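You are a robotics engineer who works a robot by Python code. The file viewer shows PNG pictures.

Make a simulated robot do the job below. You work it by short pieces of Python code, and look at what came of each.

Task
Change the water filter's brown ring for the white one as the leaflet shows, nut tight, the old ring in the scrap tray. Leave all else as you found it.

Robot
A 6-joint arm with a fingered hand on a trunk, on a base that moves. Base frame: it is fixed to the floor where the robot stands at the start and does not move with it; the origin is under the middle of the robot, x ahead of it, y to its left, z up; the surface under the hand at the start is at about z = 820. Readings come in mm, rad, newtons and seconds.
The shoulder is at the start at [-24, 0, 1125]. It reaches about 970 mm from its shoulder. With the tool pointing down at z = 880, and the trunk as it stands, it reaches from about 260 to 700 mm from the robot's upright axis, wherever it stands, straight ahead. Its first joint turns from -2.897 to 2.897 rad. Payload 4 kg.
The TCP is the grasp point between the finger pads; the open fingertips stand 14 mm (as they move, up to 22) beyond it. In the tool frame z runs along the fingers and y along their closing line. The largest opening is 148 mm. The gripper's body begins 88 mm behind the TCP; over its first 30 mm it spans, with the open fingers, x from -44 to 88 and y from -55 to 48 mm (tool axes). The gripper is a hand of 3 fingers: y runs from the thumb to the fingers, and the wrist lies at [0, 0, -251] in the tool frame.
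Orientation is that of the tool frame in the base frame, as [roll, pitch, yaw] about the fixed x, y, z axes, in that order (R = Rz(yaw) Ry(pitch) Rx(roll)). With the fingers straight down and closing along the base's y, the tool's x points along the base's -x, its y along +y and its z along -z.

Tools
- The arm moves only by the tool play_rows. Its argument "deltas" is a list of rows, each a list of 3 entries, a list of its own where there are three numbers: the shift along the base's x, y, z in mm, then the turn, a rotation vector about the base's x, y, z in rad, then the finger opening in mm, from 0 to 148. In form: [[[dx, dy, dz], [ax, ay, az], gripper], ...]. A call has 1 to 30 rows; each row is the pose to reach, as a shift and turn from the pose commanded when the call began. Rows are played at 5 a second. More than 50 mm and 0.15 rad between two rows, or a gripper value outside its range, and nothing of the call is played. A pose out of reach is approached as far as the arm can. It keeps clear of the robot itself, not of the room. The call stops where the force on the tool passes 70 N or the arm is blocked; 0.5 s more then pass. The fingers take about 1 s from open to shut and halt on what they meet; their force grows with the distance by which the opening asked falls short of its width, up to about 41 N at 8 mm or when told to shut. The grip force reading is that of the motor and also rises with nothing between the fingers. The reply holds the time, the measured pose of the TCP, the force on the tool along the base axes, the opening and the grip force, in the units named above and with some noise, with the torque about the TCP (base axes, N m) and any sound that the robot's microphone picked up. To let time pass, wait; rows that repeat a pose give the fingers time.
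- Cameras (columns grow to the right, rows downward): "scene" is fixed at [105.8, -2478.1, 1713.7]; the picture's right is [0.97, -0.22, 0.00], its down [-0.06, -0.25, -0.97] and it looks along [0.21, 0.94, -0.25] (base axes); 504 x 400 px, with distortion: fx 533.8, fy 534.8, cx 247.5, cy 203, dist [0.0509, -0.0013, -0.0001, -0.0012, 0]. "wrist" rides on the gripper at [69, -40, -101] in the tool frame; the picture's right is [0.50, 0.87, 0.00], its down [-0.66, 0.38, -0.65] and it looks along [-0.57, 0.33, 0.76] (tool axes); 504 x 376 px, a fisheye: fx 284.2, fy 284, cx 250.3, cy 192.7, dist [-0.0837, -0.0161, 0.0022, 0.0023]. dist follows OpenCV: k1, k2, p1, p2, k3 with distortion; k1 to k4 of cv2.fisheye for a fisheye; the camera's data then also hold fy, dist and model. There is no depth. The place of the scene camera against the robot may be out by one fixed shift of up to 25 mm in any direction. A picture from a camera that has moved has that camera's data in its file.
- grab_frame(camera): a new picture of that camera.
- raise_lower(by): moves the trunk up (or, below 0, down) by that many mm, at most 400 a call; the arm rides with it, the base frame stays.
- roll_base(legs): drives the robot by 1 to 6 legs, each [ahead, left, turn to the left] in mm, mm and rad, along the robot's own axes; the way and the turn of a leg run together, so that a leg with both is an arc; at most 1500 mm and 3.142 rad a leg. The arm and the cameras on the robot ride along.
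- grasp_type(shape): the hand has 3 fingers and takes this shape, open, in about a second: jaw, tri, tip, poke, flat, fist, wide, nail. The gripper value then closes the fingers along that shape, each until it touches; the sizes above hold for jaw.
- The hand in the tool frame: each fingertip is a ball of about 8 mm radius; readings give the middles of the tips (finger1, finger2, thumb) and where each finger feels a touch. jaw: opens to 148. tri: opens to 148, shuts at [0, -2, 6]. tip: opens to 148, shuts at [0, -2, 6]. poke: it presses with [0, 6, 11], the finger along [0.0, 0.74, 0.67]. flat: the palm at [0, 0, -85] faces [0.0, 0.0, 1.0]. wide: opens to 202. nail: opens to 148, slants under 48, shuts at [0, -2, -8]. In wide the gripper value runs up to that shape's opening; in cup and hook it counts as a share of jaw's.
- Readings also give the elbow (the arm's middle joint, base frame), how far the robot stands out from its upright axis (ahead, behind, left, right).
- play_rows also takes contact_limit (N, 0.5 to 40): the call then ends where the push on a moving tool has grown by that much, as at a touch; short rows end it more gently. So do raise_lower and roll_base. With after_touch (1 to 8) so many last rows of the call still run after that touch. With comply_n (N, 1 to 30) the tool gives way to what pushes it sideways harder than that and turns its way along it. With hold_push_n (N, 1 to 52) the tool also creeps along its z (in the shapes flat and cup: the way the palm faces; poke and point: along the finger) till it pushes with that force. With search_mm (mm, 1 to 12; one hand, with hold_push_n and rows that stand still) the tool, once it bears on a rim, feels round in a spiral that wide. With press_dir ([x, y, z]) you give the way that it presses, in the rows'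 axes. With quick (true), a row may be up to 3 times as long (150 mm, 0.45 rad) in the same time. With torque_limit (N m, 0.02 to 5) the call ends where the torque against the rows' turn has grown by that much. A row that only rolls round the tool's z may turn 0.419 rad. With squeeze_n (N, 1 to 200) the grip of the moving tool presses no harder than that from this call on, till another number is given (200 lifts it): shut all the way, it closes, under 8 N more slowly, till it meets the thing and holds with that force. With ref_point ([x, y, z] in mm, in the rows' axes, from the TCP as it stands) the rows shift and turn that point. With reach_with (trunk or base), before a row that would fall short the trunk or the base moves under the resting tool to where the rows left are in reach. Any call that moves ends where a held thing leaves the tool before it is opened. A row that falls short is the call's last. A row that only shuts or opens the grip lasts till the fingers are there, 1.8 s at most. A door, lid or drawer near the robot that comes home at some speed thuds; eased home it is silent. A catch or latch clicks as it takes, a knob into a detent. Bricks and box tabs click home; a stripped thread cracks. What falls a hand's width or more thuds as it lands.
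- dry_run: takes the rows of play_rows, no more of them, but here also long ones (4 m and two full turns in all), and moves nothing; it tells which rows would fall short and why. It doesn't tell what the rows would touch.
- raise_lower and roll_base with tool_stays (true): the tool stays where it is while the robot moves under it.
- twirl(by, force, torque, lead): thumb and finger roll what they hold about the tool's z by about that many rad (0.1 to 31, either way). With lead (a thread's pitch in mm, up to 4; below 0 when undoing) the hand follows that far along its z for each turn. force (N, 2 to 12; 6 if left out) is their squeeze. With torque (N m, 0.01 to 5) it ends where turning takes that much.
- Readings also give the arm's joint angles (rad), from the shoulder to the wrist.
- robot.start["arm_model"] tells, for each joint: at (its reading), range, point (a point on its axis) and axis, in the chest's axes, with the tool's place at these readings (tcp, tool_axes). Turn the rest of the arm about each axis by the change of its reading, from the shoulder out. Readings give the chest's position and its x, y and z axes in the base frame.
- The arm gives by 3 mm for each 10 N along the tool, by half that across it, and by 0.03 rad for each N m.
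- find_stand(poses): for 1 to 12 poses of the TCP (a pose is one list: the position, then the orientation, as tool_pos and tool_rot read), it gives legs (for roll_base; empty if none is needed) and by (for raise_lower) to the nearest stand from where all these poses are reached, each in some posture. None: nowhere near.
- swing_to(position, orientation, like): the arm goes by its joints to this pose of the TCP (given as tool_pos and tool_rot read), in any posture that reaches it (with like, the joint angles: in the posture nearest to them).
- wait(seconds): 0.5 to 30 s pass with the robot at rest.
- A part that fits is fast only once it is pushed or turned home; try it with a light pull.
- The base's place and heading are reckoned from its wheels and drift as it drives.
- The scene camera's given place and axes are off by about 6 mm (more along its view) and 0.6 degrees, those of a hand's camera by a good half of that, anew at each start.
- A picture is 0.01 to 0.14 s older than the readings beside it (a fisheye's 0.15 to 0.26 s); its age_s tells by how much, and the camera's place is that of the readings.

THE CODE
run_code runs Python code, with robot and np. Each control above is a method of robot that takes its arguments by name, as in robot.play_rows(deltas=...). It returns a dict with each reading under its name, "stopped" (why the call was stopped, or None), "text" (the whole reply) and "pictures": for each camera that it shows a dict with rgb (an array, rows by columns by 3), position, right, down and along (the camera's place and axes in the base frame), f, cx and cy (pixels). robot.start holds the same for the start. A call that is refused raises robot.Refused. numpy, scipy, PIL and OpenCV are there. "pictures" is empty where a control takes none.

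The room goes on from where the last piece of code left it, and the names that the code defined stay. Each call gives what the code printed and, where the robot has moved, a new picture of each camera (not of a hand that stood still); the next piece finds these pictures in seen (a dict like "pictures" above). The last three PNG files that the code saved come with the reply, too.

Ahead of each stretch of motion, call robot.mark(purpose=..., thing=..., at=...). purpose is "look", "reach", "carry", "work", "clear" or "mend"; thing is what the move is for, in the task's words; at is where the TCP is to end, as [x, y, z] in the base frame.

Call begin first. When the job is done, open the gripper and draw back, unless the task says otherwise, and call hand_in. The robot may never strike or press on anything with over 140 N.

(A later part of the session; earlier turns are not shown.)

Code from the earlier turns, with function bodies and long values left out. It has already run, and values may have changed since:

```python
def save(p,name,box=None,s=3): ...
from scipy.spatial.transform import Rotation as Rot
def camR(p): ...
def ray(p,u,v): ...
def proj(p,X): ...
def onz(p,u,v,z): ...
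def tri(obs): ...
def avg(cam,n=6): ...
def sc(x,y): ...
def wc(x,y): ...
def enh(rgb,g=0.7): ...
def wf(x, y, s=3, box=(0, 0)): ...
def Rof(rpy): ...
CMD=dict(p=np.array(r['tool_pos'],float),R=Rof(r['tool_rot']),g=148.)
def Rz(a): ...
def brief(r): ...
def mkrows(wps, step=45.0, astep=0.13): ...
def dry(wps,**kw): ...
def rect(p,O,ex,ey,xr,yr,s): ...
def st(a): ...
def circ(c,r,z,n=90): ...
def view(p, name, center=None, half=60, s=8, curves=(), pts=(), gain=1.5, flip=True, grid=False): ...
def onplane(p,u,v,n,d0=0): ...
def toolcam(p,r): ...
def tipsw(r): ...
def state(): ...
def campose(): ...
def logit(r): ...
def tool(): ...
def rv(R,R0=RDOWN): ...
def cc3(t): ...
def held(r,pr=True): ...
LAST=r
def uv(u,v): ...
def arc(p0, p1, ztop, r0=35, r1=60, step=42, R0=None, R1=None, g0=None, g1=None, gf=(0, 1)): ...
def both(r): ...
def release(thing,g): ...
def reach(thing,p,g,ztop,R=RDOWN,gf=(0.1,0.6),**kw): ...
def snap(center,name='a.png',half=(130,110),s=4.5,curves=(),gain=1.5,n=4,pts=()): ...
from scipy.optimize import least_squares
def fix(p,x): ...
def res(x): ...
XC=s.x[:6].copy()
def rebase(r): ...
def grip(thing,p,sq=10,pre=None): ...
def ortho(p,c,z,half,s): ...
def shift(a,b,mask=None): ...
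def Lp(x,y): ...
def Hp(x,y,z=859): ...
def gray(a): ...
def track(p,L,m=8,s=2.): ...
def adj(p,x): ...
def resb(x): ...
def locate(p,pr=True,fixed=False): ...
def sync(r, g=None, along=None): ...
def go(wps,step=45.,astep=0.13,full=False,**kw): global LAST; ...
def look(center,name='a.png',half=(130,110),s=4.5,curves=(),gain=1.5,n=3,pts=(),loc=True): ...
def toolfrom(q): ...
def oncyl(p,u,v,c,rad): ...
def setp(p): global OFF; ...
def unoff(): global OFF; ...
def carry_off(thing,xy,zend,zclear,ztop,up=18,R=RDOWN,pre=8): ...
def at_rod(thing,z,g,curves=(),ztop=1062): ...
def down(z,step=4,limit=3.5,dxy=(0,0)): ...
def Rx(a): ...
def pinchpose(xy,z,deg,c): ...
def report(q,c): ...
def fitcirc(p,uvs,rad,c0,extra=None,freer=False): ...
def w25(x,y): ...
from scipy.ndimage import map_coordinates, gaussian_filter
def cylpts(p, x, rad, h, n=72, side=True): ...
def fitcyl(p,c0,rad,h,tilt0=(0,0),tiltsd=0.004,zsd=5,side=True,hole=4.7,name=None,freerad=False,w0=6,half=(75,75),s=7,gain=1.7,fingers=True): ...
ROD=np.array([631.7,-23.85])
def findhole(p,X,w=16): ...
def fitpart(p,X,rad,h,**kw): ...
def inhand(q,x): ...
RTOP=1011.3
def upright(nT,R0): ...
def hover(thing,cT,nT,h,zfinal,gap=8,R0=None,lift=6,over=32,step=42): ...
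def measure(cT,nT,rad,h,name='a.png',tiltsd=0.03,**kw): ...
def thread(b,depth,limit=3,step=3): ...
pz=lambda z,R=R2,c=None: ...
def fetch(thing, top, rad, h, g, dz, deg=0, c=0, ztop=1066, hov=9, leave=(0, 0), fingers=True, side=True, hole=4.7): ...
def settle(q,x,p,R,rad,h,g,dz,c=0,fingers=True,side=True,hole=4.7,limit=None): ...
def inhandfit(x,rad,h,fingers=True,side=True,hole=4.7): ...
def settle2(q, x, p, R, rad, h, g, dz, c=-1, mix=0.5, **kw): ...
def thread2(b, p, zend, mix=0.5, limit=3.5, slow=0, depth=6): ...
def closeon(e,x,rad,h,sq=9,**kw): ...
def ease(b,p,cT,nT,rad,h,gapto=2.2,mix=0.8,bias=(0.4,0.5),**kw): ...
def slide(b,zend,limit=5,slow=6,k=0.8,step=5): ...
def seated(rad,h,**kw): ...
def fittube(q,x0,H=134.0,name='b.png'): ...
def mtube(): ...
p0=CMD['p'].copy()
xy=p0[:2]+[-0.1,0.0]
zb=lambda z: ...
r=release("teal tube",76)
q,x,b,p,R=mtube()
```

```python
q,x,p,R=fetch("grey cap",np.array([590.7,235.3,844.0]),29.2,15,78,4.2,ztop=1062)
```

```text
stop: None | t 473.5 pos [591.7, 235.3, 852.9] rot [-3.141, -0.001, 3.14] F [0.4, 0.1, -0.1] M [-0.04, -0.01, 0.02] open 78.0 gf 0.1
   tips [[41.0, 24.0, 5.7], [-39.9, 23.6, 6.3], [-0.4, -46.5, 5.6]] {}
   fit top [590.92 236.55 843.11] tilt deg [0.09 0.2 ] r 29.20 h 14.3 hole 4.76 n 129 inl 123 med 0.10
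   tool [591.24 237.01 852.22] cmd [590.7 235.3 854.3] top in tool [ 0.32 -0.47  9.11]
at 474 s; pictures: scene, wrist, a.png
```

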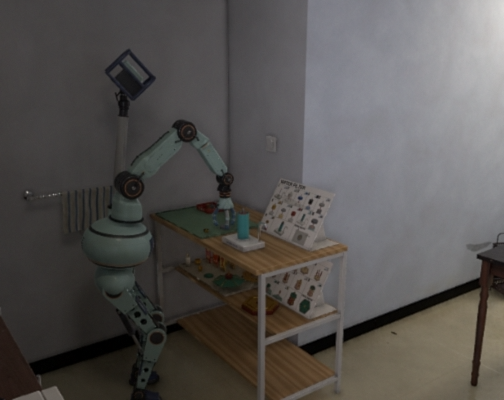

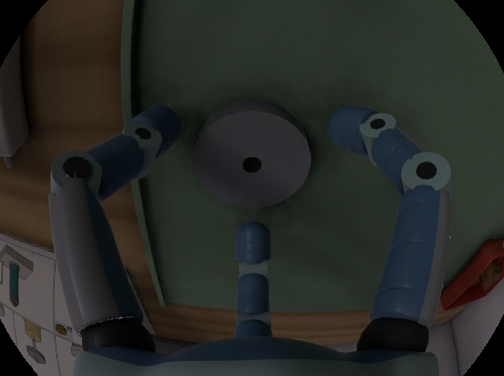

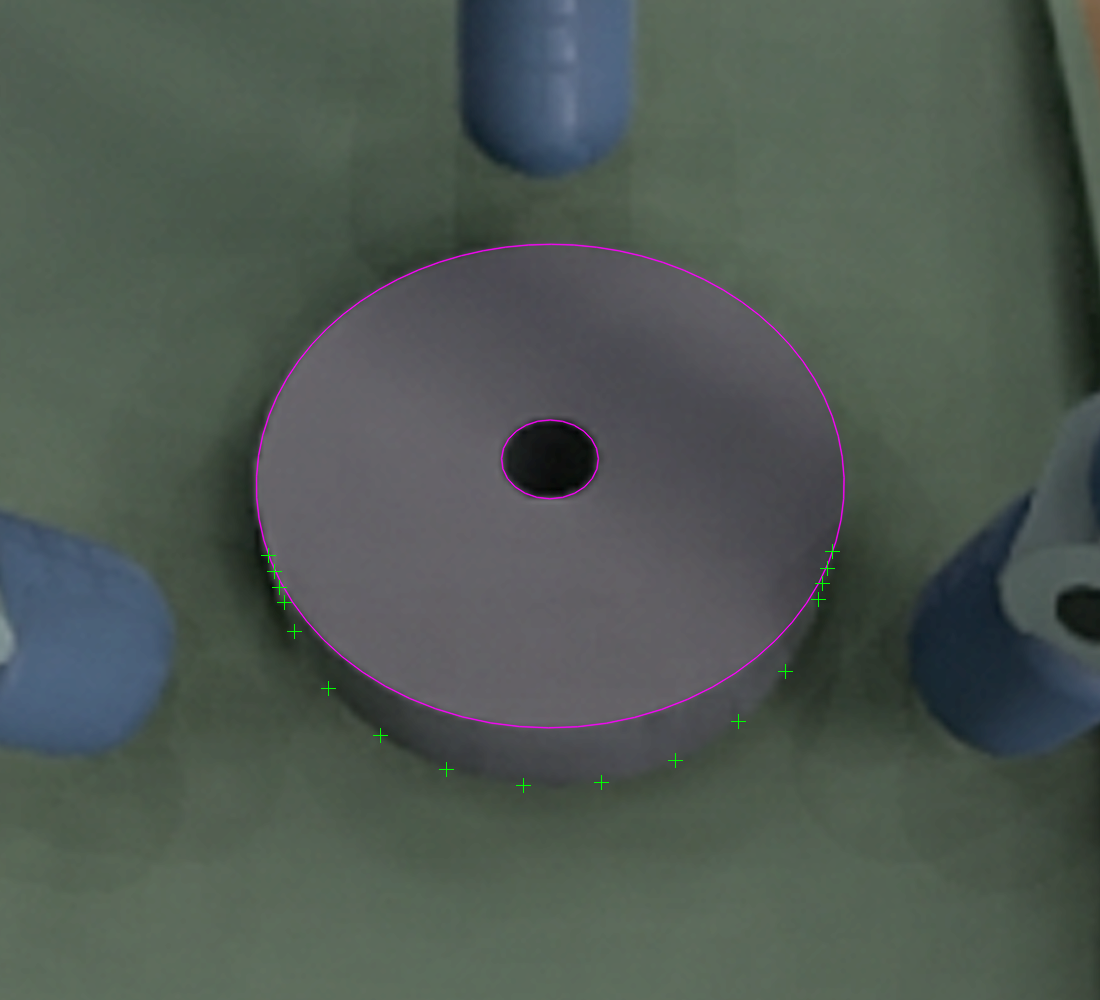

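```python
q,x,p,R,e=settle2(q,x,p,R,29.2,14.3,71,3.7,c=1.0,mix=0.1)
if abs(e[2])<1.6 and np.hypot(*e[:2])<2.2:
    cT,nT,ok=closeon(e,x,29.2,14.3,sq=12)
    if ok and abs(nT[2])>0.995 and -1.5<cT[2]<3.2:
        hover("grey cap",cT+[0,0.6,-0.5],nT,14.3,999.4,gap=6.5)
        q,x,b,p,R=measure(cT,nT,29.2,14.3,name='b.png')
        cT,nT=inhand(q,x)
        if np.hypot(*(b[:2]-ROD))<3.5 and b[2]-RTOP>3.5:
            q,x,b,p,R=ease(b,p,cT,nT,29.2,14.3,mix=0.3,bias=(0.2,0.1)); cT,nT=inhand(q,x)
```

```text
stop: None | t 474.6 pos [590.8, 234.4, 845.9] rot [-3.141, -0.001, 3.14] F [1.0, -0.6, -0.5] M [-0.02, 0.04, 0.01] open 70.6 gf 0.1
   tips [[37.0, 20.8, 4.8], [-37.1, 22.2, 6.0], [-0.7, -43.5, 6.0]] {}
   fit top [590.42 234.7  843.86] tilt deg [ 0.18 -0.06] r 29.20 h 14.3 hole 4.74 n 128 inl 124 med 0.08
   top in tool [-0.61  1.88  1.71] left to move [0.61 0.88 0.09] cmd [590.46 233.89 846.83]
stop: None | t 475.9 pos [592.1, 235.0, 845.3] rot [-3.141, -0.001, 3.14] F [-0.5, 0.0, -0.1] M [0.0, 0.05, -0.02] open 52.1 gf 11.7
   tips [[29.3, 16.6, 5.2], [-28.7, 17.0, 4.9], [-0.3, -32.7, 5.2]] {'touch': [[24.4, 15.4, 6.3], [-25.2, 15.1, 5.5], [-0.5, -27.2, 4.1]]}
   fit top [592.42 235.56 844.2 ] tilt deg [ 0.11 -0.14] r 29.20 h 13.9 hole 4.73 n 88 inl 88 med 0.08
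   in hand [-0.24  0.71  0.96] lean -0.1 0.1
   touches below top [5.3, 4.6, 3.1]
stop: None | t 479.5 pos [630.5, -24.7, 1033.3] rot [-3.139, -0.004, -3.141] F [-0.6, 0.0, -0.7] M [0.0, -0.02, -0.01] open 51.8 gf 11.7
   tips [[29.3, 16.6, 5.2], [-28.7, 17.0, 4.9], [-0.2, -31.7, 5.3]] {'touch': [[23.7, 16.2, 5.5], [-25.1, 14.9, 4.8], [0.5, -27.4, 4.8]]}
   locate: n 19 corr [-0.42  0.   -0.62 -0.46 -2.03  0.12] rms 0.15 age 0.178
   fit top [ 631.2   -23.25 1031.94] tilt deg [-0.43 -0.07] r 29.20 h 14.2 hole 4.72 n 92 inl 84 med 0.08
   tool [ 630.99  -24.49 1032.58] reading [630.5, -24.7, 1033.3] cmd [ 631.46  -25.16 1032.56] 
   bottom centre [ 631.22  -23.36 1017.64] off rod [-0.48  0.49] gap 6.3 in hand [-0.21  1.24  0.63] moved [ 0.03  0.53 -0.32]
   ease [ 0.28 -0.32] -4.137298481991615
stop: None | t 480.5 pos [632.4, -24.2, 1027.4] rot [-3.139, -0.004, -3.141] F [0.7, 0.6, -0.8] M [-0.04, 0.02, -0.01] open 51.0 gf 11.3
   tips [[29.3, 16.6, 5.2], [-28.7, 17.0, 4.9], [-0.8, -32.2, 5.6]] {'touch': [[23.8, 16.0, 6.5], [-25.3, 15.5, 5.4], [0.6, -26.6, 5.6]]}
   locate: n 20 corr [ 0.03  0.26  0.28 -0.71 -1.15 -1.61] rms 0.16 age 0.178
   fit top [ 632.77  -23.75 1026.65] tilt deg [-0.28  0.02] r 29.20 h 14.1 hole 4.72 n 89 inl 87 med 0.09
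   tool [ 632.55  -24.98 1027.35] reading [632.4, -24.2, 1027.4] cmd [ 631.74  -25.48 1028.42] 
   bottom centre [ 632.77  -23.82 1012.35] off rod [1.07 0.03] gap 1.1 in hand [-0.23  1.23  0.69] moved [-0.01 -0.01  0.06]
at 480 s; pictures: scene, wrist, a.png, b.png
```

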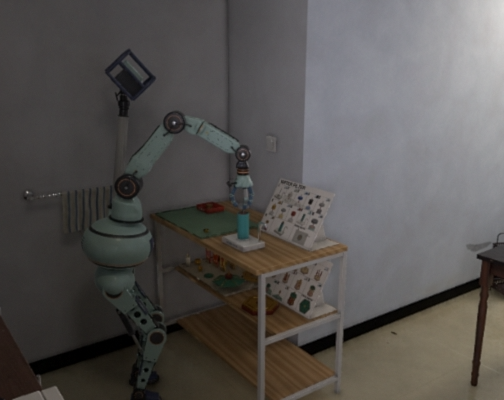

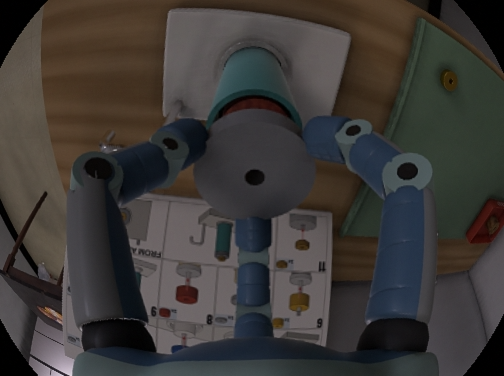

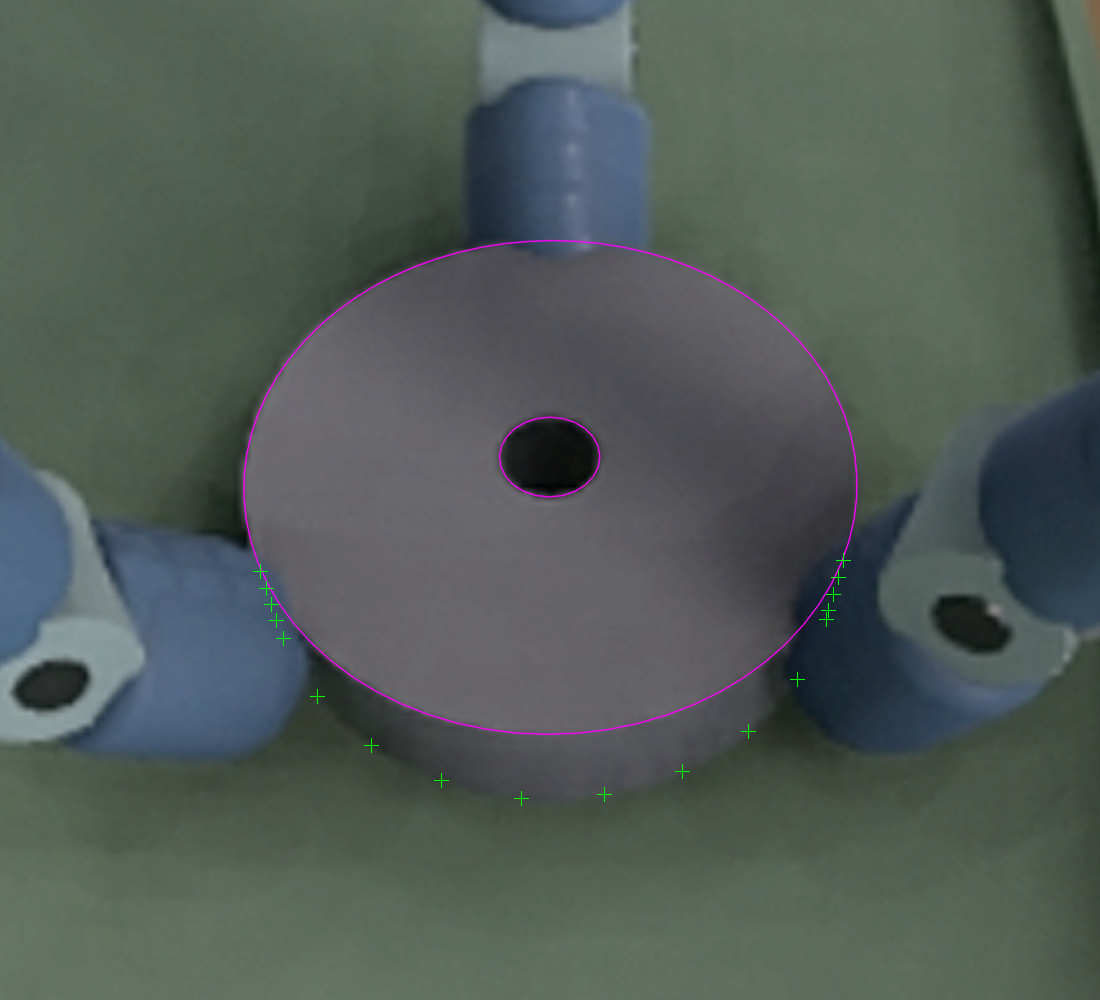

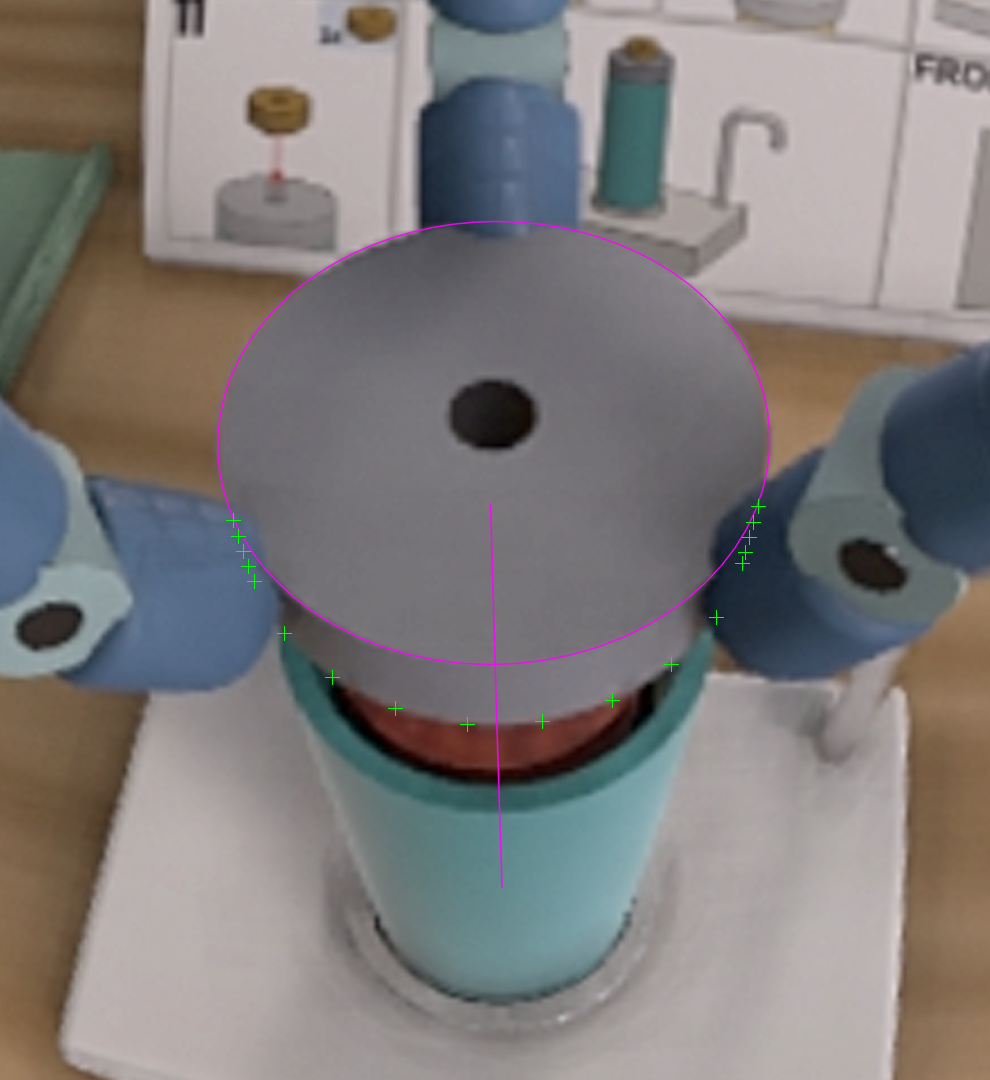

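```python
r=slide(b,999.2+cT[2]-1.0,k=0.8,slow=5); q,x,p,R=seated(29.2,14.2)
```

```text
stop: None | t 482.6 pos [629.9, -26.8, 1000.2] rot [-3.139, -0.002, -3.141] F [-0.1, 1.2, 3.5] M [0.07, -0.05, 0.0] open 51.0 gf 12.1
   tips [[28.6, 17.2, 5.6], [-29.6, 16.9, 5.5], [0.1, -31.8, 4.7]] {'touch': [[23.8, 15.9, 5.6], [-25.3, 14.0, 5.9], [0.1, -26.8, 4.7]]}
   locate: n 19 corr [-0.64 -0.5   0.3  -2.48 -0.81 -1.19] rms 0.11 age 0.176
vision [630.25 -26.02 999.44] [-0.72 -0.76 -0.97] readings [630.33 -25.99 999.69] cmd [630.88 -25.51 998.89]
rod top in tool [ -1.43   2.14 -11.87] | at palm edge [ -1.3    1.95 -93.  ] | at tips [-1.46  2.18  5.5 ]
tips [[601.7, -8.8, 993.8], [659.9, -9.2, 993.9], [630.1, -57.8, 994.8]]
   fit top [630.93 -24.31 998.71] tilt deg [-0.19 -0.04] r 29.20 h 14.3 hole 4.70 n 69 inl 66 med 0.07
at 483 s; pictures: scene, wrist, a.png
```

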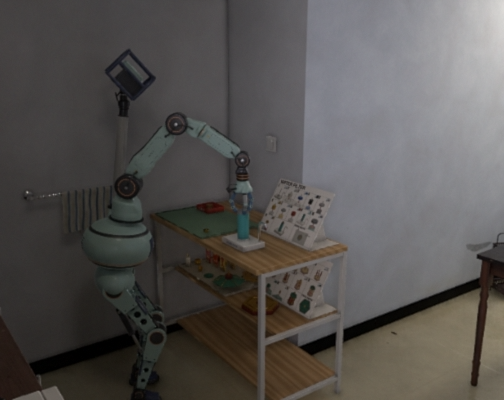

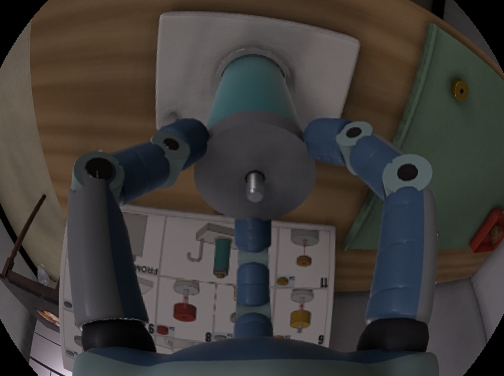

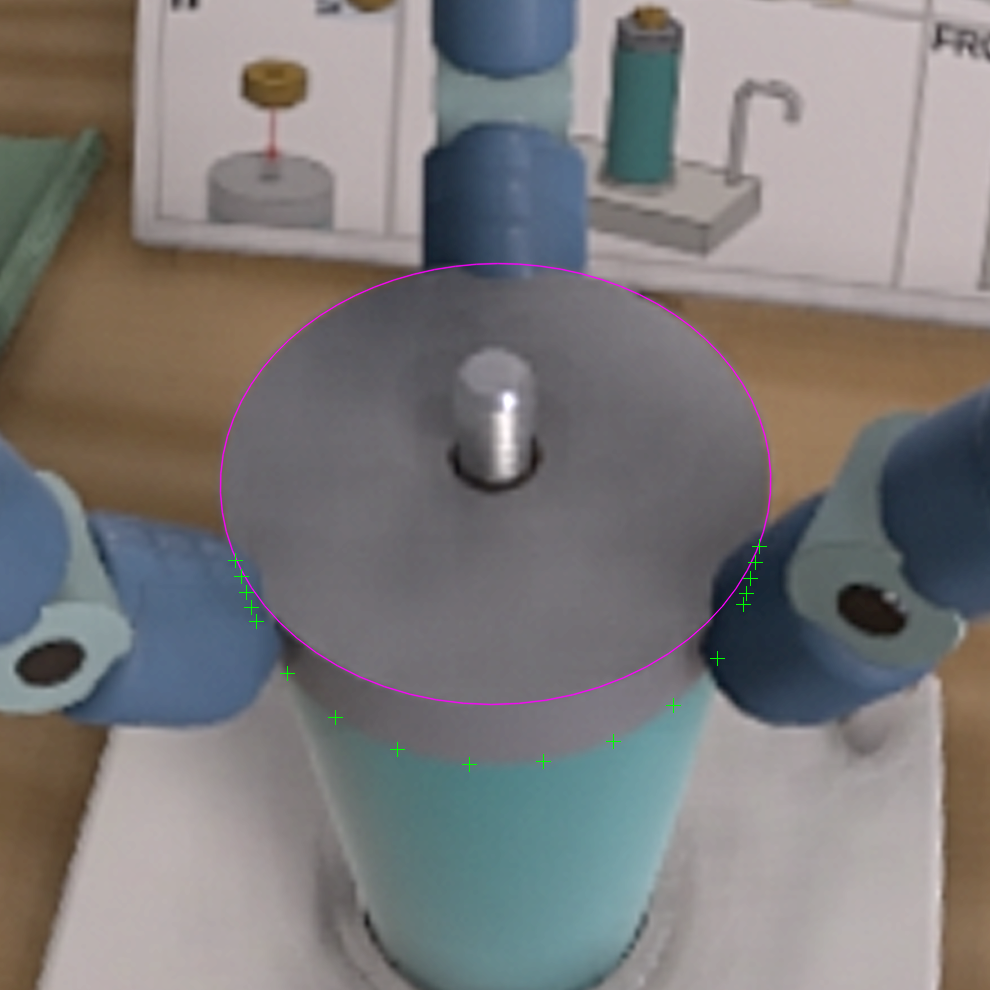

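```python
r=release("grey cap",72); logit(r)
q=locate(avg('wrist',4)); xc=fitcyl(q,x[:3],29.2,14.2,tiltsd=0.03,zsd=2,w0=3,hole=None); QCAP=q
if not any(t is not None for t in (r.get('touch') or [])):
    q,x,p,R=fetch("nut",np.array([479.2,189.1,841.0]),14.5,12,46,2.2,ztop=1060,hole=4.3)
    view(q,'b.png',x[:3],(60,60),9,gain=2.0)
```

```text
stop: None | t 483.7 pos [631.2, -25.4, 998.1] rot [-3.139, -0.004, -3.141] F [0.1, 0.0, 0.4] M [-0.02, -0.01, -0.02] open 72.2 gf 0.1
   tips [[37.6, 22.2, 6.5], [-38.1, 22.4, 5.4], [-0.3, -43.2, 6.3]] {'mean force': [0.36, 0.15, 1.42]}
   locate: n 17 corr [ 1.32 -0.15 -0.91 -0.33 -2.03 -0.13] rms 0.06 age 0.192
   fit top [630.72 -24.47 998.78] tilt deg [-0.13  0.23] r 29.20 h 14.0 hole 4.70 n 107 inl 96 med 0.08
stop: None | t 486.8 pos [479.9, 189.4, 852.4] rot [-3.139, -0.004, -3.141] F [-0.1, -0.7, -1.3] M [-0.02, -0.01, -0.03] open 45.5 gf 0.0
   tips [[26.5, 15.7, 5.5], [-26.7, 16.3, 5.8], [0.1, -30.9, 5.4]] {}
   fit top [476.75 188.18 845.7 ] tilt deg [ 1.38 -0.67] r 14.50 h 9.4 hole 4.16 n 144 inl 118 med 0.21
   tool [479.15 190.52 853.65] cmd [479.2 189.1 853.3] top in tool [ 2.36 -2.35  7.96]
at 487 s; pictures: scene, wrist, a.png, b.png
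```

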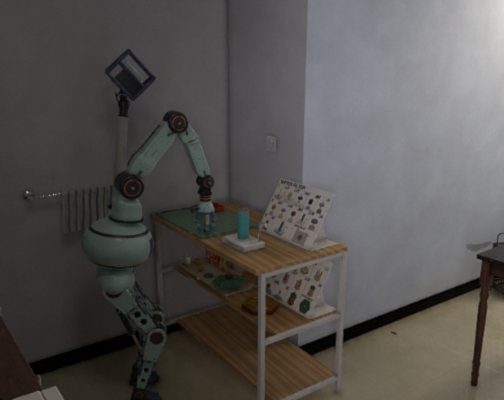

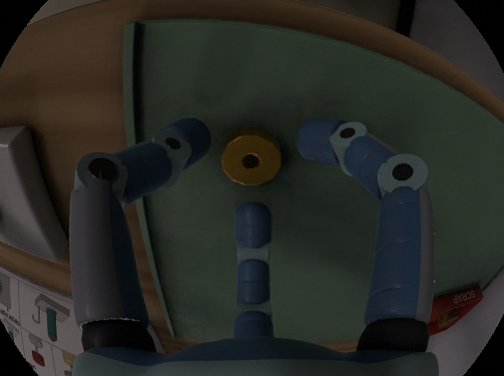

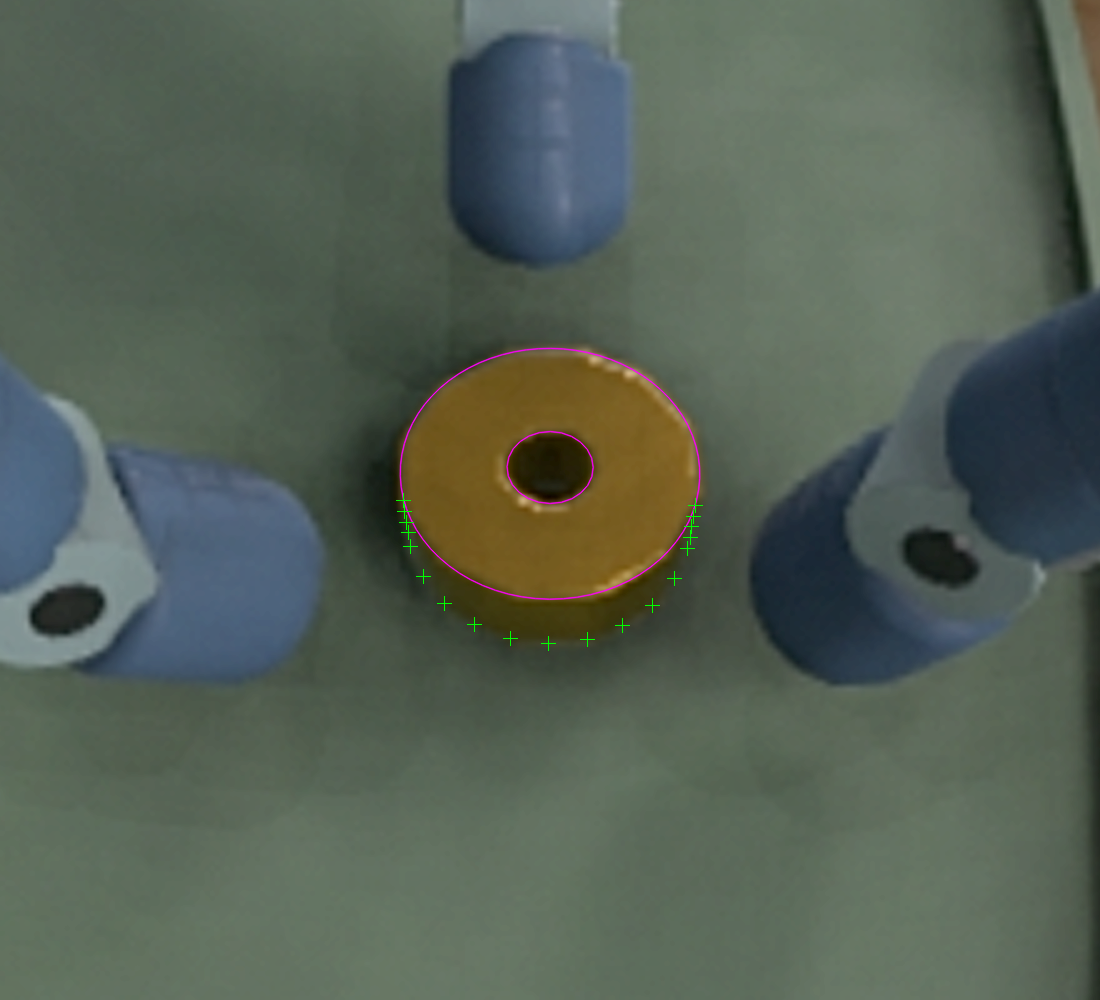

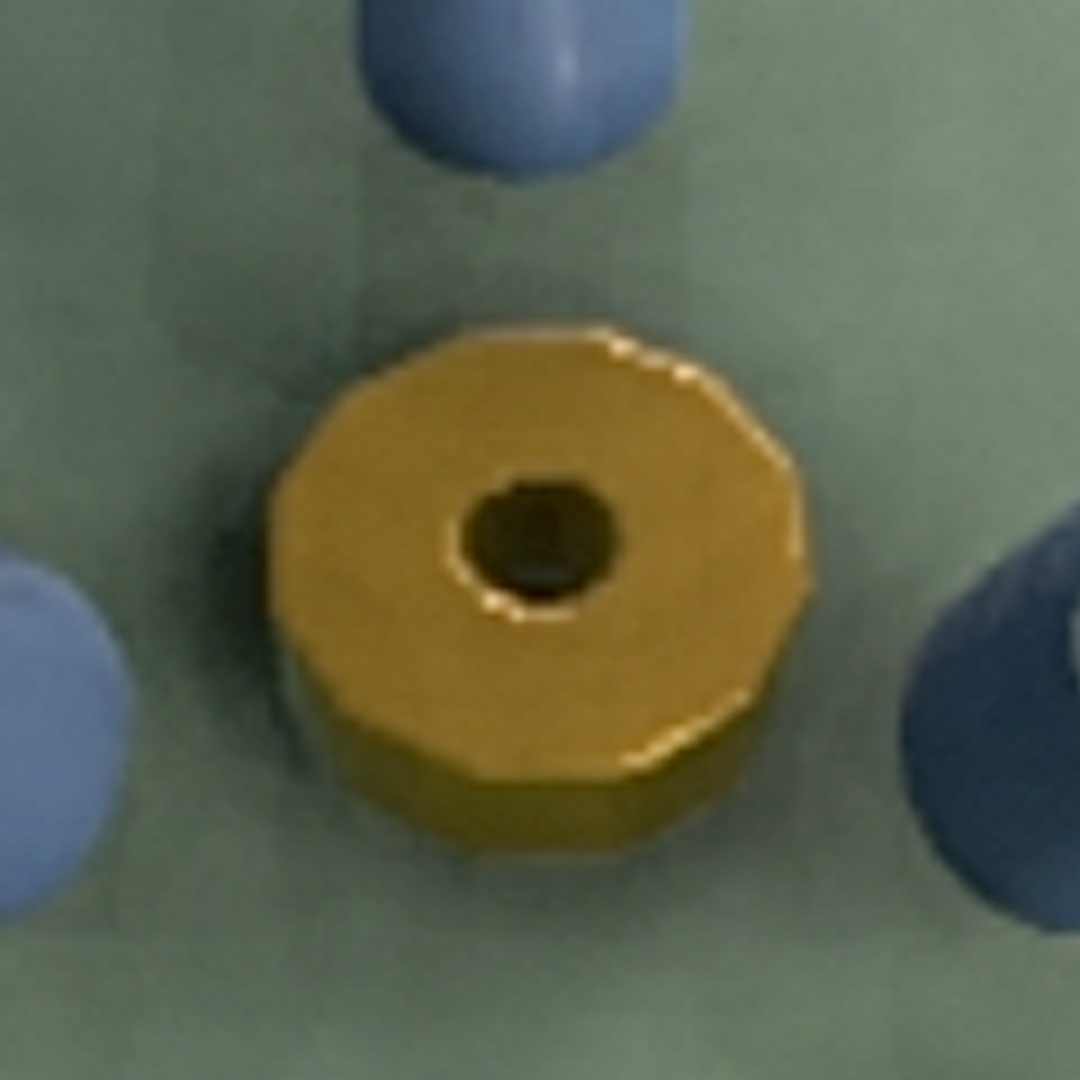

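```python
def nutmodel(p,x):
    # x: top centre(3), tilts(2), vertex radius, height, phase, hole radius
    Rm=Rot.from_rotvec([x[3],x[4],0]).as_matrix(); c=np.array(x[:3]); ax=Rm[:,2]; P=[];T=[];K=[];V=[]
    for i in range(12):
        a0=x[7]+i*np.pi/6; a1=a0+np.pi/6; A=Rm@[x[5]*np.cos(a0),x[5]*np.sin(a0),0]; B=Rm@[x[5]*np.cos(a1),x[5]*np.sin(a1),0]; n=(A+B)/np.linalg.norm(A+B)
        for t in (0.2,0.4,0.6,0.8):
            m=c+A+(B-A)*t; P.append(m); T.append((B-A)/np.linalg.norm(B-A)); K.append(0); V.append(True)
            m=m-ax*x[6]; P.append(m); T.append(T[-1]); K.append(1); V.append((p['position']-m)@n>8)
    for a in np.linspace(0,2*np.pi,24,endpoint=False):
        P.append(c+Rm@[x[8]*np.cos(a),x[8]*np.sin(a),0]); T.append(Rm@[-np.sin(a),np.cos(a),0]); K.append(3); V.append(True)
    return np.array(P),np.array(T),np.array(K),np.array(V)
def fitnut(p,x0,sd,zbot=None,name='a.png',w0=4,hole=True,extra=None):
    rgb=p['rgb'].astype(float); ch=[gaussian_filter(rgb[...,k],0.5) for k in range(3)]; x=np.array(x0,float); x0=x.copy(); sd=np.array(sd,float)
    for w in (w0,3,2,1.5):
        P,T,K,vis=nutmodel(p,x); u=proj(p,P); t=proj(p,P+T*0.1)-u; t/=np.linalg.norm(t,axis=1)[:,None]; nrm=np.stack([t[:,1],-t[:,0]],1)
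        ss=np.arange(-w-1,w+1.01,0.125); S=u[:,None,:]+ss[None,:,None]*nrm[:,None,:]
        lin=np.stack([map_coordinates(c,[S[...,1],S[...,0]],order=1,mode='nearest') for c in ch],-1)
        g=np.linalg.norm(lin[:,8:]-lin[:,:-8],axis=2); sm=ss[4:-4]; j=g.argmax(1); gm=g.max(1); ok=vis&(gm>3)&(j>0)&(j<len(sm)-1)
        if not hole: ok&=K<3
        for k in(0,-1):
            c_=lin[:,k]; ok&=~((c_[:,2]>1.28*c_[:,0])&(c_[:,2]>1.08*c_[:,1]))
        d=np.array([(lambda ww:(ww*sm).sum()/ww.sum())(np.maximum(gi-0.6*gi.max(),0)*(np.abs(sm-sm[ji])<1.5)+1e-12) for gi,ji in zip(g,j)])
        E=u+d[:,None]*nrm; wt=np.minimum(1,gm/10)
        def res(x):
            e=(((proj(p,nutmodel(p,x)[0])-E)*nrm).sum(1)*wt/0.3)[ok]
            return np.r_[e,(x-x0)/sd,0 if zbot is None else (x[2]-x[6]-zbot)/0.05]
        sol=least_squares(res,x,loss='soft_l1',f_scale=1.0,x_scale=[1,1,1,.01,.01,.3,1,.02,.3]); x=sol.x
    e=sol.fun[:ok.sum()]*0.3
    print('   nut top',x[:3],'tilt',np.degrees(x[3:5]),'R %.2f h %.2f phase %.1f hole %.2f'%(x[5],x[6],np.degrees(x[7]),x[8]),'n',int(ok.sum()),'med %.2f'%np.median(abs(e)))
    if name:
        P,T,K,vis=nutmodel(p,x); view(p,name,x[:3]-[0,0,5],(60,60),9,gain=1.8,pts=list(P[vis&ok]),curves=extra or ())
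    return x
q=fix(avg('wrist',8),XC); p,R=toolfrom(q); print(p,LAST['tool_pos'])
u,v=findhole(q,x[:3]); c0=onz(q,u,v,840.)
for ph in (0.0,0.13,0.26,0.39):
    xn=fitnut(q,[*c0,0,0,15.5,10.5,ph,4.4],[9,9,9,.003,.003,3,3,1,1],zbot=829.1+(p[2]-853.0))
print(R.T@(xn[:3]-p))
view(QCAP,'b.png',xn[:3],(25,25),20,gain=1.8,pts=list(nutmodel(QCAP,xn)[0][::4]))
```

```text
[479.15 190.52 853.65] [479.9, 189.4, 852.4]
   nut top [480.4  190.39 839.42] tilt [ 0.22 -0.  ] R 15.72 h 9.66 phase -12.3 hole 4.39 n 91 med 0.23
   nut top [480.4  190.39 839.42] tilt [ 0.19 -0.  ] R 15.72 h 9.67 phase 17.6 hole 4.39 n 90 med 0.23
   nut top [480.44 190.4  839.38] tilt [ 0.17 -0.  ] R 15.73 h 9.62 phase 17.8 hole 4.39 n 91 med 0.23
   nut top [480.44 190.4  839.38] tilt [ 0.17 -0.  ] R 15.73 h 9.62 phase 17.8 hole 4.39 n 91 med 0.23
[-1.36 -0.12 14.27]
at 487 s; pictures: a.png, b.png
```

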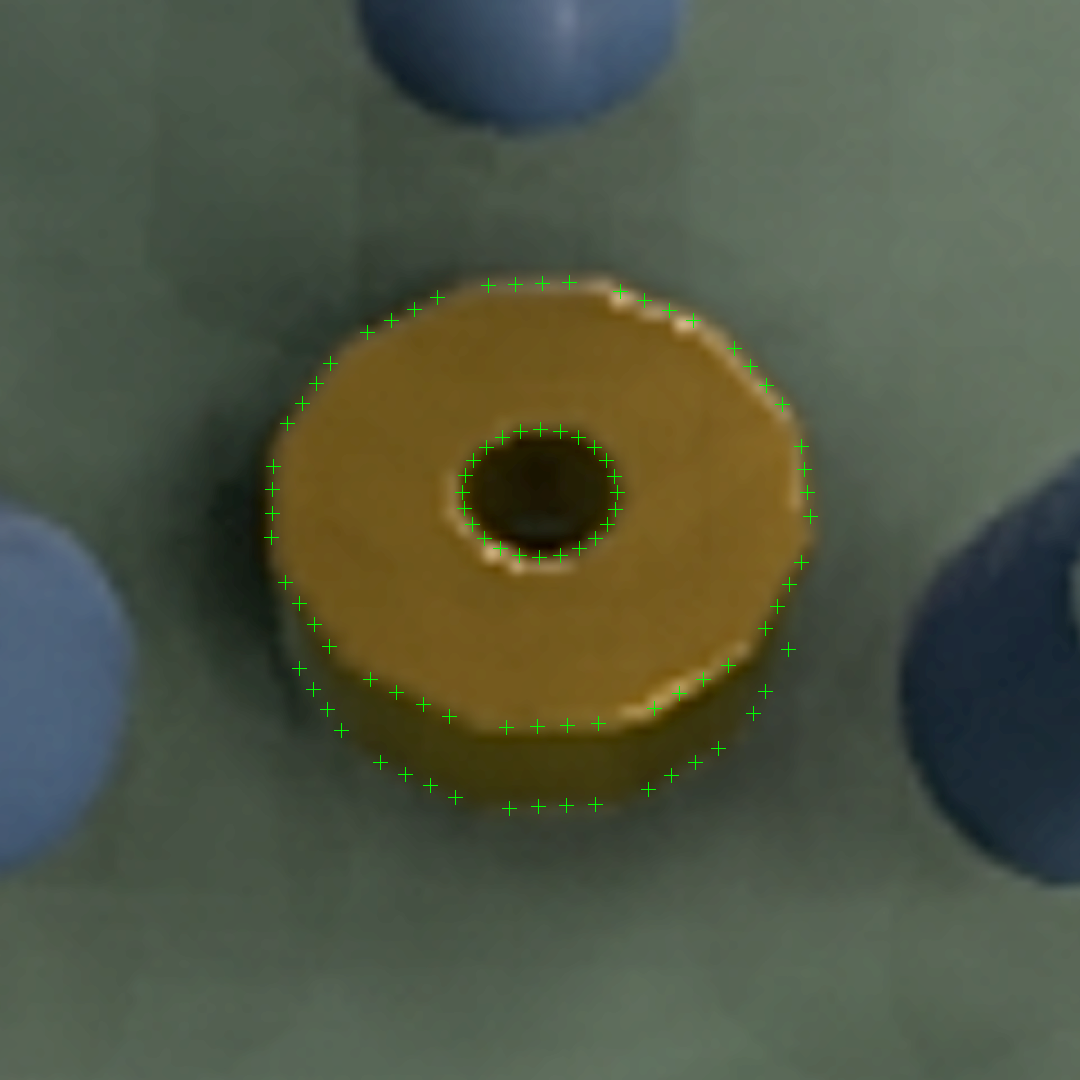

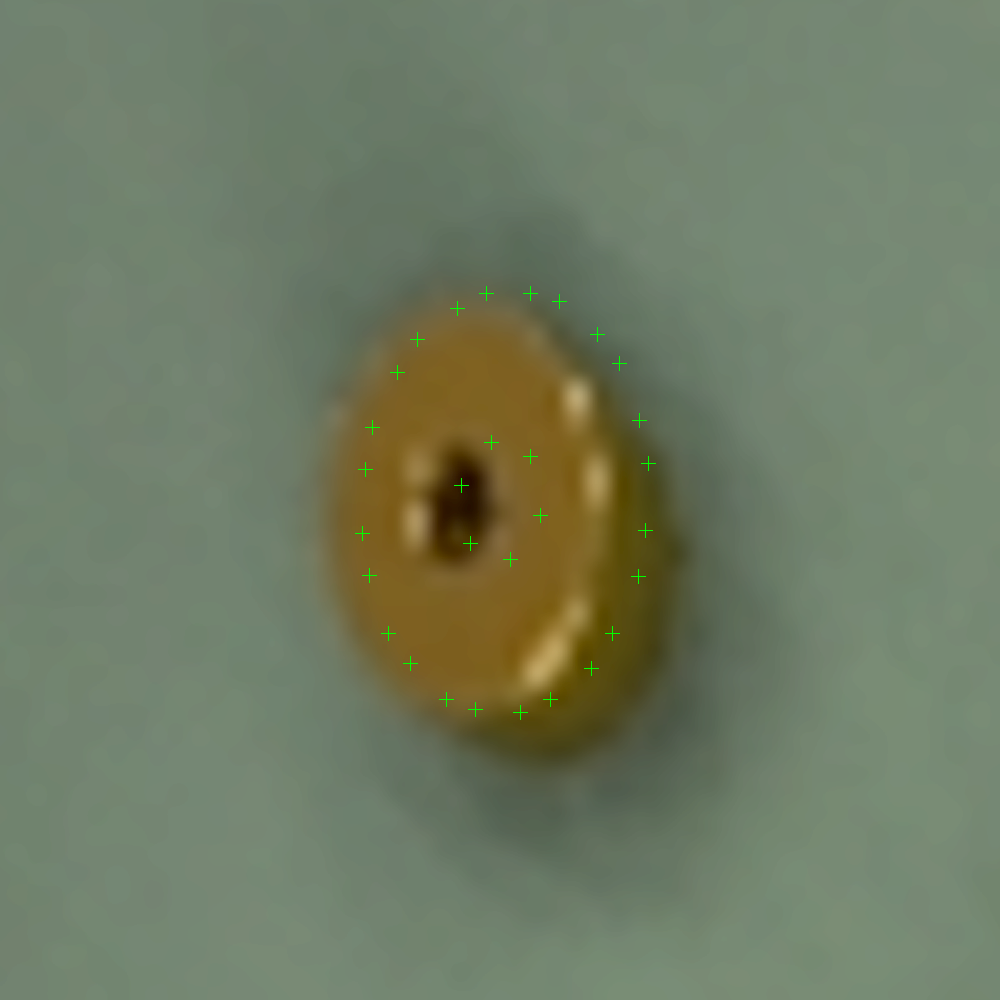

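```python
found={}
def scan(name,o,d=0):
    if isinstance(o,dict):
        if 'rgb' in o and 'position' in o:
            if o.get('model')=='fisheye': found[name]=o
        elif d<3:
            for k,v in o.items(): scan(f'{name}[{k!r}]',v,d+1)
    elif isinstance(o,(list,tuple)) and d<3 and len(o)<200:
        for i,v in enumerate(o):
            if isinstance(v,(dict,list,tuple)): scan(f'{name}[{i}]',v,d+1)
for k,v in list(globals().items()):
    if not k.startswith('_') and k!='found': scan(k,v)
for k,v in found.items(): print(k,np.round(v['position'],1))
```

```text
seen['wrist'] [411.1 150.2 954.6]
P0['wrist'] [ 291.1  181.2 1271.3]
W0 [ 291.1  181.2 1271.3]
W1 [ 416.7  267.3 1271.7]
W2 [ 566.6  -58.  1203.3]
PT [  68.5  -40.4 -100. ]
W3 [ 561.9  -64.1 1140. ]
q [410.4 148.7 959.3]
o3[0] [ 561.9  -64.1 1140. ]
o2[0] [ 566.6  -58.  1203.3]
PT3 [  69.2  -40.1 -100.7]
W4 [ 565.8  -58.8 1114.3]
o4[0] [ 565.8  -58.8 1114.3]
W5 [ 563.1  -66.  1114.9]
W6 [ 564.6  -66.4 1116.8]
W7 [ 606.  -100.8 1123.4]
W8 [409.7 147.8 952.5]
W9 [411.  148.4 945. ]
W10 [ 562.   -64.9 1101.8]
o_rodtop[0] [ 562.   -64.9 1101.8]
o_caphole[0] [ 562.   -64.9 1101.8]
o5[0] [ 563.1  -66.  1114.9]
OBS[0][1][0] [ 566.6  -58.  1203.3]
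OBS[1][1][0] [ 561.9  -64.1 1140. ]
OBS[2][1][0] [ 565.8  -58.8 1114.3]
OBS[3][1][0] [ 563.1  -66.  1114.9]
OBS[4][1][0] [ 562.   -64.9 1101.8]
OBS[5][1][0] [ 562.   -64.9 1101.8]
OBS[6][1][0] [ 416.7  267.3 1271.7]
OBS[7][1][0] [ 566.6  -58.  1203.3]
OBS[8][1][0] [ 291.1  181.2 1271.3]
OBS[9][1][0] [411.  148.4 945. ]
OBS[10][1][0] [409.7 147.8 952.5]
OBS[11][1][0] [ 566.6  -58.  1203.3]
OBS[12][1][0] [ 291.1  181.2 1271.3]
OBS[13][1][0] [ 562.   -64.9 1101.8]
Wf [ 561.3  -66.4 1106.4]
W11 [ 563.1  -64.2 1098.2]
W12 [526.7 196.5 957. ]
Wc [524.  195.9 945.2]
W13 [ 563.5  -68.3 1079.9]
REF [ 561.3  -66.4 1106.4]
W2f [ 565.9  -59.5 1207.9]
W1f [ 416.   265.8 1276.3]
W12f [526.  195.  961.7]
LM['y']['ref'] [ 561.7  -66.4 1106.4]
LM['n11']['ref'] [ 561.7  -66.4 1106.4]
LM['nut']['ref'] [ 561.7  -66.4 1106.4]
LM['nuti']['ref'] [ 561.7  -66.4 1106.4]
LM['capi']['ref'] [ 561.7  -66.4 1106.4]
LM['bl']['ref'] [ 561.7  -66.4 1106.4]
LM['red']['ref'] [ 561.7  -66.4 1106.4]
LM['n8']['ref'] [ 561.7  -66.4 1106.4]
LM['redi']['ref'] [ 561.7  -66.4 1106.4]
LM['ftop']['ref'] [ 561.7  -66.4 1106.4]
LM['tap']['ref'] [ 561.7  -66.4 1106.4]
LM['fb']['ref'] [ 561.7  -66.4 1106.4]
LM['frm']['ref'] [ 561.7  -66.4 1106.4]
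LM['x']['ref'] [ 561.7  -66.4 1106.4]
LM['sq']['ref'] [ 561.7  -66.4 1106.4]
LM['d8']['ref'] [ 561.7  -66.4 1106.4]
LM['FL']['ref'] [ 561.7  -66.4 1106.4]
LM['FR']['ref'] [ 561.7  -66.4 1106.4]
LM['matfar']['ref'] [ 561.7  -66.4 1106.4]
LM['nutmat']['ref'] [ 561.7  -66.4 1106.4]
LM['BL']['ref'] [ 565.8  -59.2 1207.6]
LM['matnear']['ref'] [408.3 147.4 958.1]
FR['W1'] [ 416.   265.8 1276.3]
FR['W2'] [ 565.9  -59.5 1207.9]
FR['W3'] [ 561.2  -65.6 1144.7]
FR['W4'] [ 565.1  -60.3 1118.9]
FR['W5'] [ 562.4  -67.5 1119.5]
FR['W6'] [ 563.9  -67.9 1121.5]
FR['W7'] [ 606.4 -102.4 1128. ]
FR['W8'] [408.9 146.3 957.1]
FR['W9'] [410.2 146.9 949.6]
FR['W10'] [ 561.3  -66.4 1106.4]
FR['W11'] [ 562.4  -65.7 1102.9]
FR['W12'] [526.  195.  961.7]
FR['W13'] [ 563.5  -68.3 1079.9]
L['ref'] [408.3 147.4 958.1]
W14 [ 563.2  -67.7 1079.1]
W15 [ 309.2  481.7 1071.3]
Wt [ 311.2  481.2 1054.2]
W16 [ 564.2  -66.3 1086.5]
W17 [ 562.2  -65.3 1083.8]
Wr [477.1 299.8 978.3]
W18 [ 558.3  -65.9 1068.3]
W19 [ 561.9  -64.7 1063.3]
Wg7 [335.4 335.4 961.3]
W20 [ 562.9  -65.8 1056.3]
W21 [ 562.4  -65.  1052.5]
Wy [478.2 300.8 955.4]
W22 [ 560.5  -64.5 1041.8]
W23 [ 562.6  -65.6 1031.8]
W24 [ 562.6  -65.8 1031.7]
Wg5 [477.3 300.8 968.5]
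W25 [ 561.8 -113.2 1016.8]
W26 [ 562.1 -110.9  998.6]
W27 [ 562.4 -110.8  997.8]
W28 [ 562.8 -108.  1081.5]
W29 [ 562.5 -106.7 1081.7]
W30 [372.8 196.7 953.4]
Wb [374.  198.8 945.4]
W31 [ 563.9 -115.1 1020.6]
W32 [ 560.7 -114.1  968.7]
W33 [ 561.9 -114.4  969.2]
W34 [ 562.9  -93.9 1089.7]
W35 [ 562.8  -92.6 1090.3]
W36 [ 562.2  -91.6 1090.4]
W37 [373.3 204.6 969.9]
Wbl [374.3 201.7 961.2]
W15f [ 308.5  480.2 1075.9]
W38 [ 562.9 -114.8 1023.1]
W39 [ 561.7 -115.4  962.5]
W40 [ 561.4 -114.3  961.1]
W41 [ 561.9 -109.3 1074.2]
W42 [ 563.7 -107.9 1071.2]
W43 [495.2 535.4 962.9]
W44 [497.8 534.5 948.9]
W45 [628.6 210.2 956.6]
W46 [610.3 284.  959.1]
Lc['ref'] [628.6 210.2 956.6]
Wn [610.3 284.  959.1]
W47 [612.4 293.5 943.8]
W48 [610.6 294.9 940.9]
QCAP [ 560.8  -67.6 1103.2]
at 487 s; pictures: none, as the robot has not moved
```

```python
NUTFIT={}
for k,nm in (('W3','a.png'),('W4','b.png'),('W5',None),('W6',None),('W8',None),('W9','c.png')):
    Wq=globals()[k]; 
    try:
        qq=locate(Wq)
    except Exception as ex:
        print(ex); qq=fix(Wq,XC)
    pp,RR=toolfrom(qq); print(k,'tool',pp)
    best=None
    if k in('W3','W4'):
        for ph in (0,0.13,0.26,0.39):
            xx=fitnut(qq,[*ROD,1011.5,0,0,15.5,9.6,ph,4.35],[0.05,0.05,9,.002,.002,3,2,1,.3],name=nm,w0=5)
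        NUTFIT[k]=xx
    elif nm: view(qq,nm,(252,170),(90,90),6,gain=2)
```

```text
locate: n 19 corr [ 0.99 -0.09 -0.23 -0.15 -1.17  0.31] rms 0.15 age 0.176
W3 tool [ 631.75  -24.28 1039.2 ]
   nut top [ 631.72  -23.89 1011.57] tilt [0.03 0.  ] R 15.16 h 8.41 phase -8.0 hole 3.13 n 88 med 0.38
   nut top [ 631.73  -23.91 1011.53] tilt [0.01 0.  ] R 15.34 h 8.44 phase -3.6 hole 3.08 n 87 med 0.41
   nut top [ 631.72  -23.89 1011.57] tilt [0.03 0.  ] R 15.16 h 8.42 phase 22.0 hole 3.13 n 88 med 0.37
   nut top [ 631.73  -23.9  1011.69] tilt [ 0.03 -0.02] R 15.17 h 8.53 phase 22.5 hole 3.15 n 88 med 0.34
   locate: n 17 corr [ 0.29 -0.89 -0.61 -1.26  0.46  0.15] rms 0.17 age 0.192
W4 tool [ 634.78  -19.14 1013.27]
   nut top [ 631.73  -24.34 1013.84] tilt [ 0.06 -0.11] R 15.00 h 9.53 phase -8.3 hole 3.68 n 83 med 0.22
   nut top [ 631.73  -24.27 1013.76] tilt [ 0.02 -0.08] R 15.16 h 9.33 phase 5.2 hole 3.97 n 85 med 0.48
   nut top [ 631.73  -24.34 1013.84] tilt [ 0.06 -0.11] R 15.00 h 9.54 phase 21.8 hole 3.68 n 82 med 0.22
   nut top [ 631.73  -24.34 1013.63] tilt [ 0.13 -0.11] R 15.03 h 9.26 phase 21.7 hole 3.37 n 84 med 0.32
   locate: n 16 corr [-0.11  0.68 -1.05 -1.93 -0.35 -0.23] rms 0.12 age 0.191
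W5 tool [ 632.    -24.55 1013.74]
   locate: n 15 corr [-0.27 -0.06 -0.83 -0.13 -3.54 -0.58] rms 0.11 age 0.183
W6 tool [ 631.84  -24.28 1015.41]
   locate: n 9 corr [-0.56  1.47  2.29 -0.08  1.25 -1.29] rms 0.11 age 0.206
W8 tool [478.77 188.98 854.68]
   locate: n 7 corr [-1.6   0.01 -0.55 -0.23  2.01  0.84] rms 0.1 age 0.202
W9 tool [478.58 189.25 844.48]
at 487 s; pictures: a.png, b.png, c.png
```

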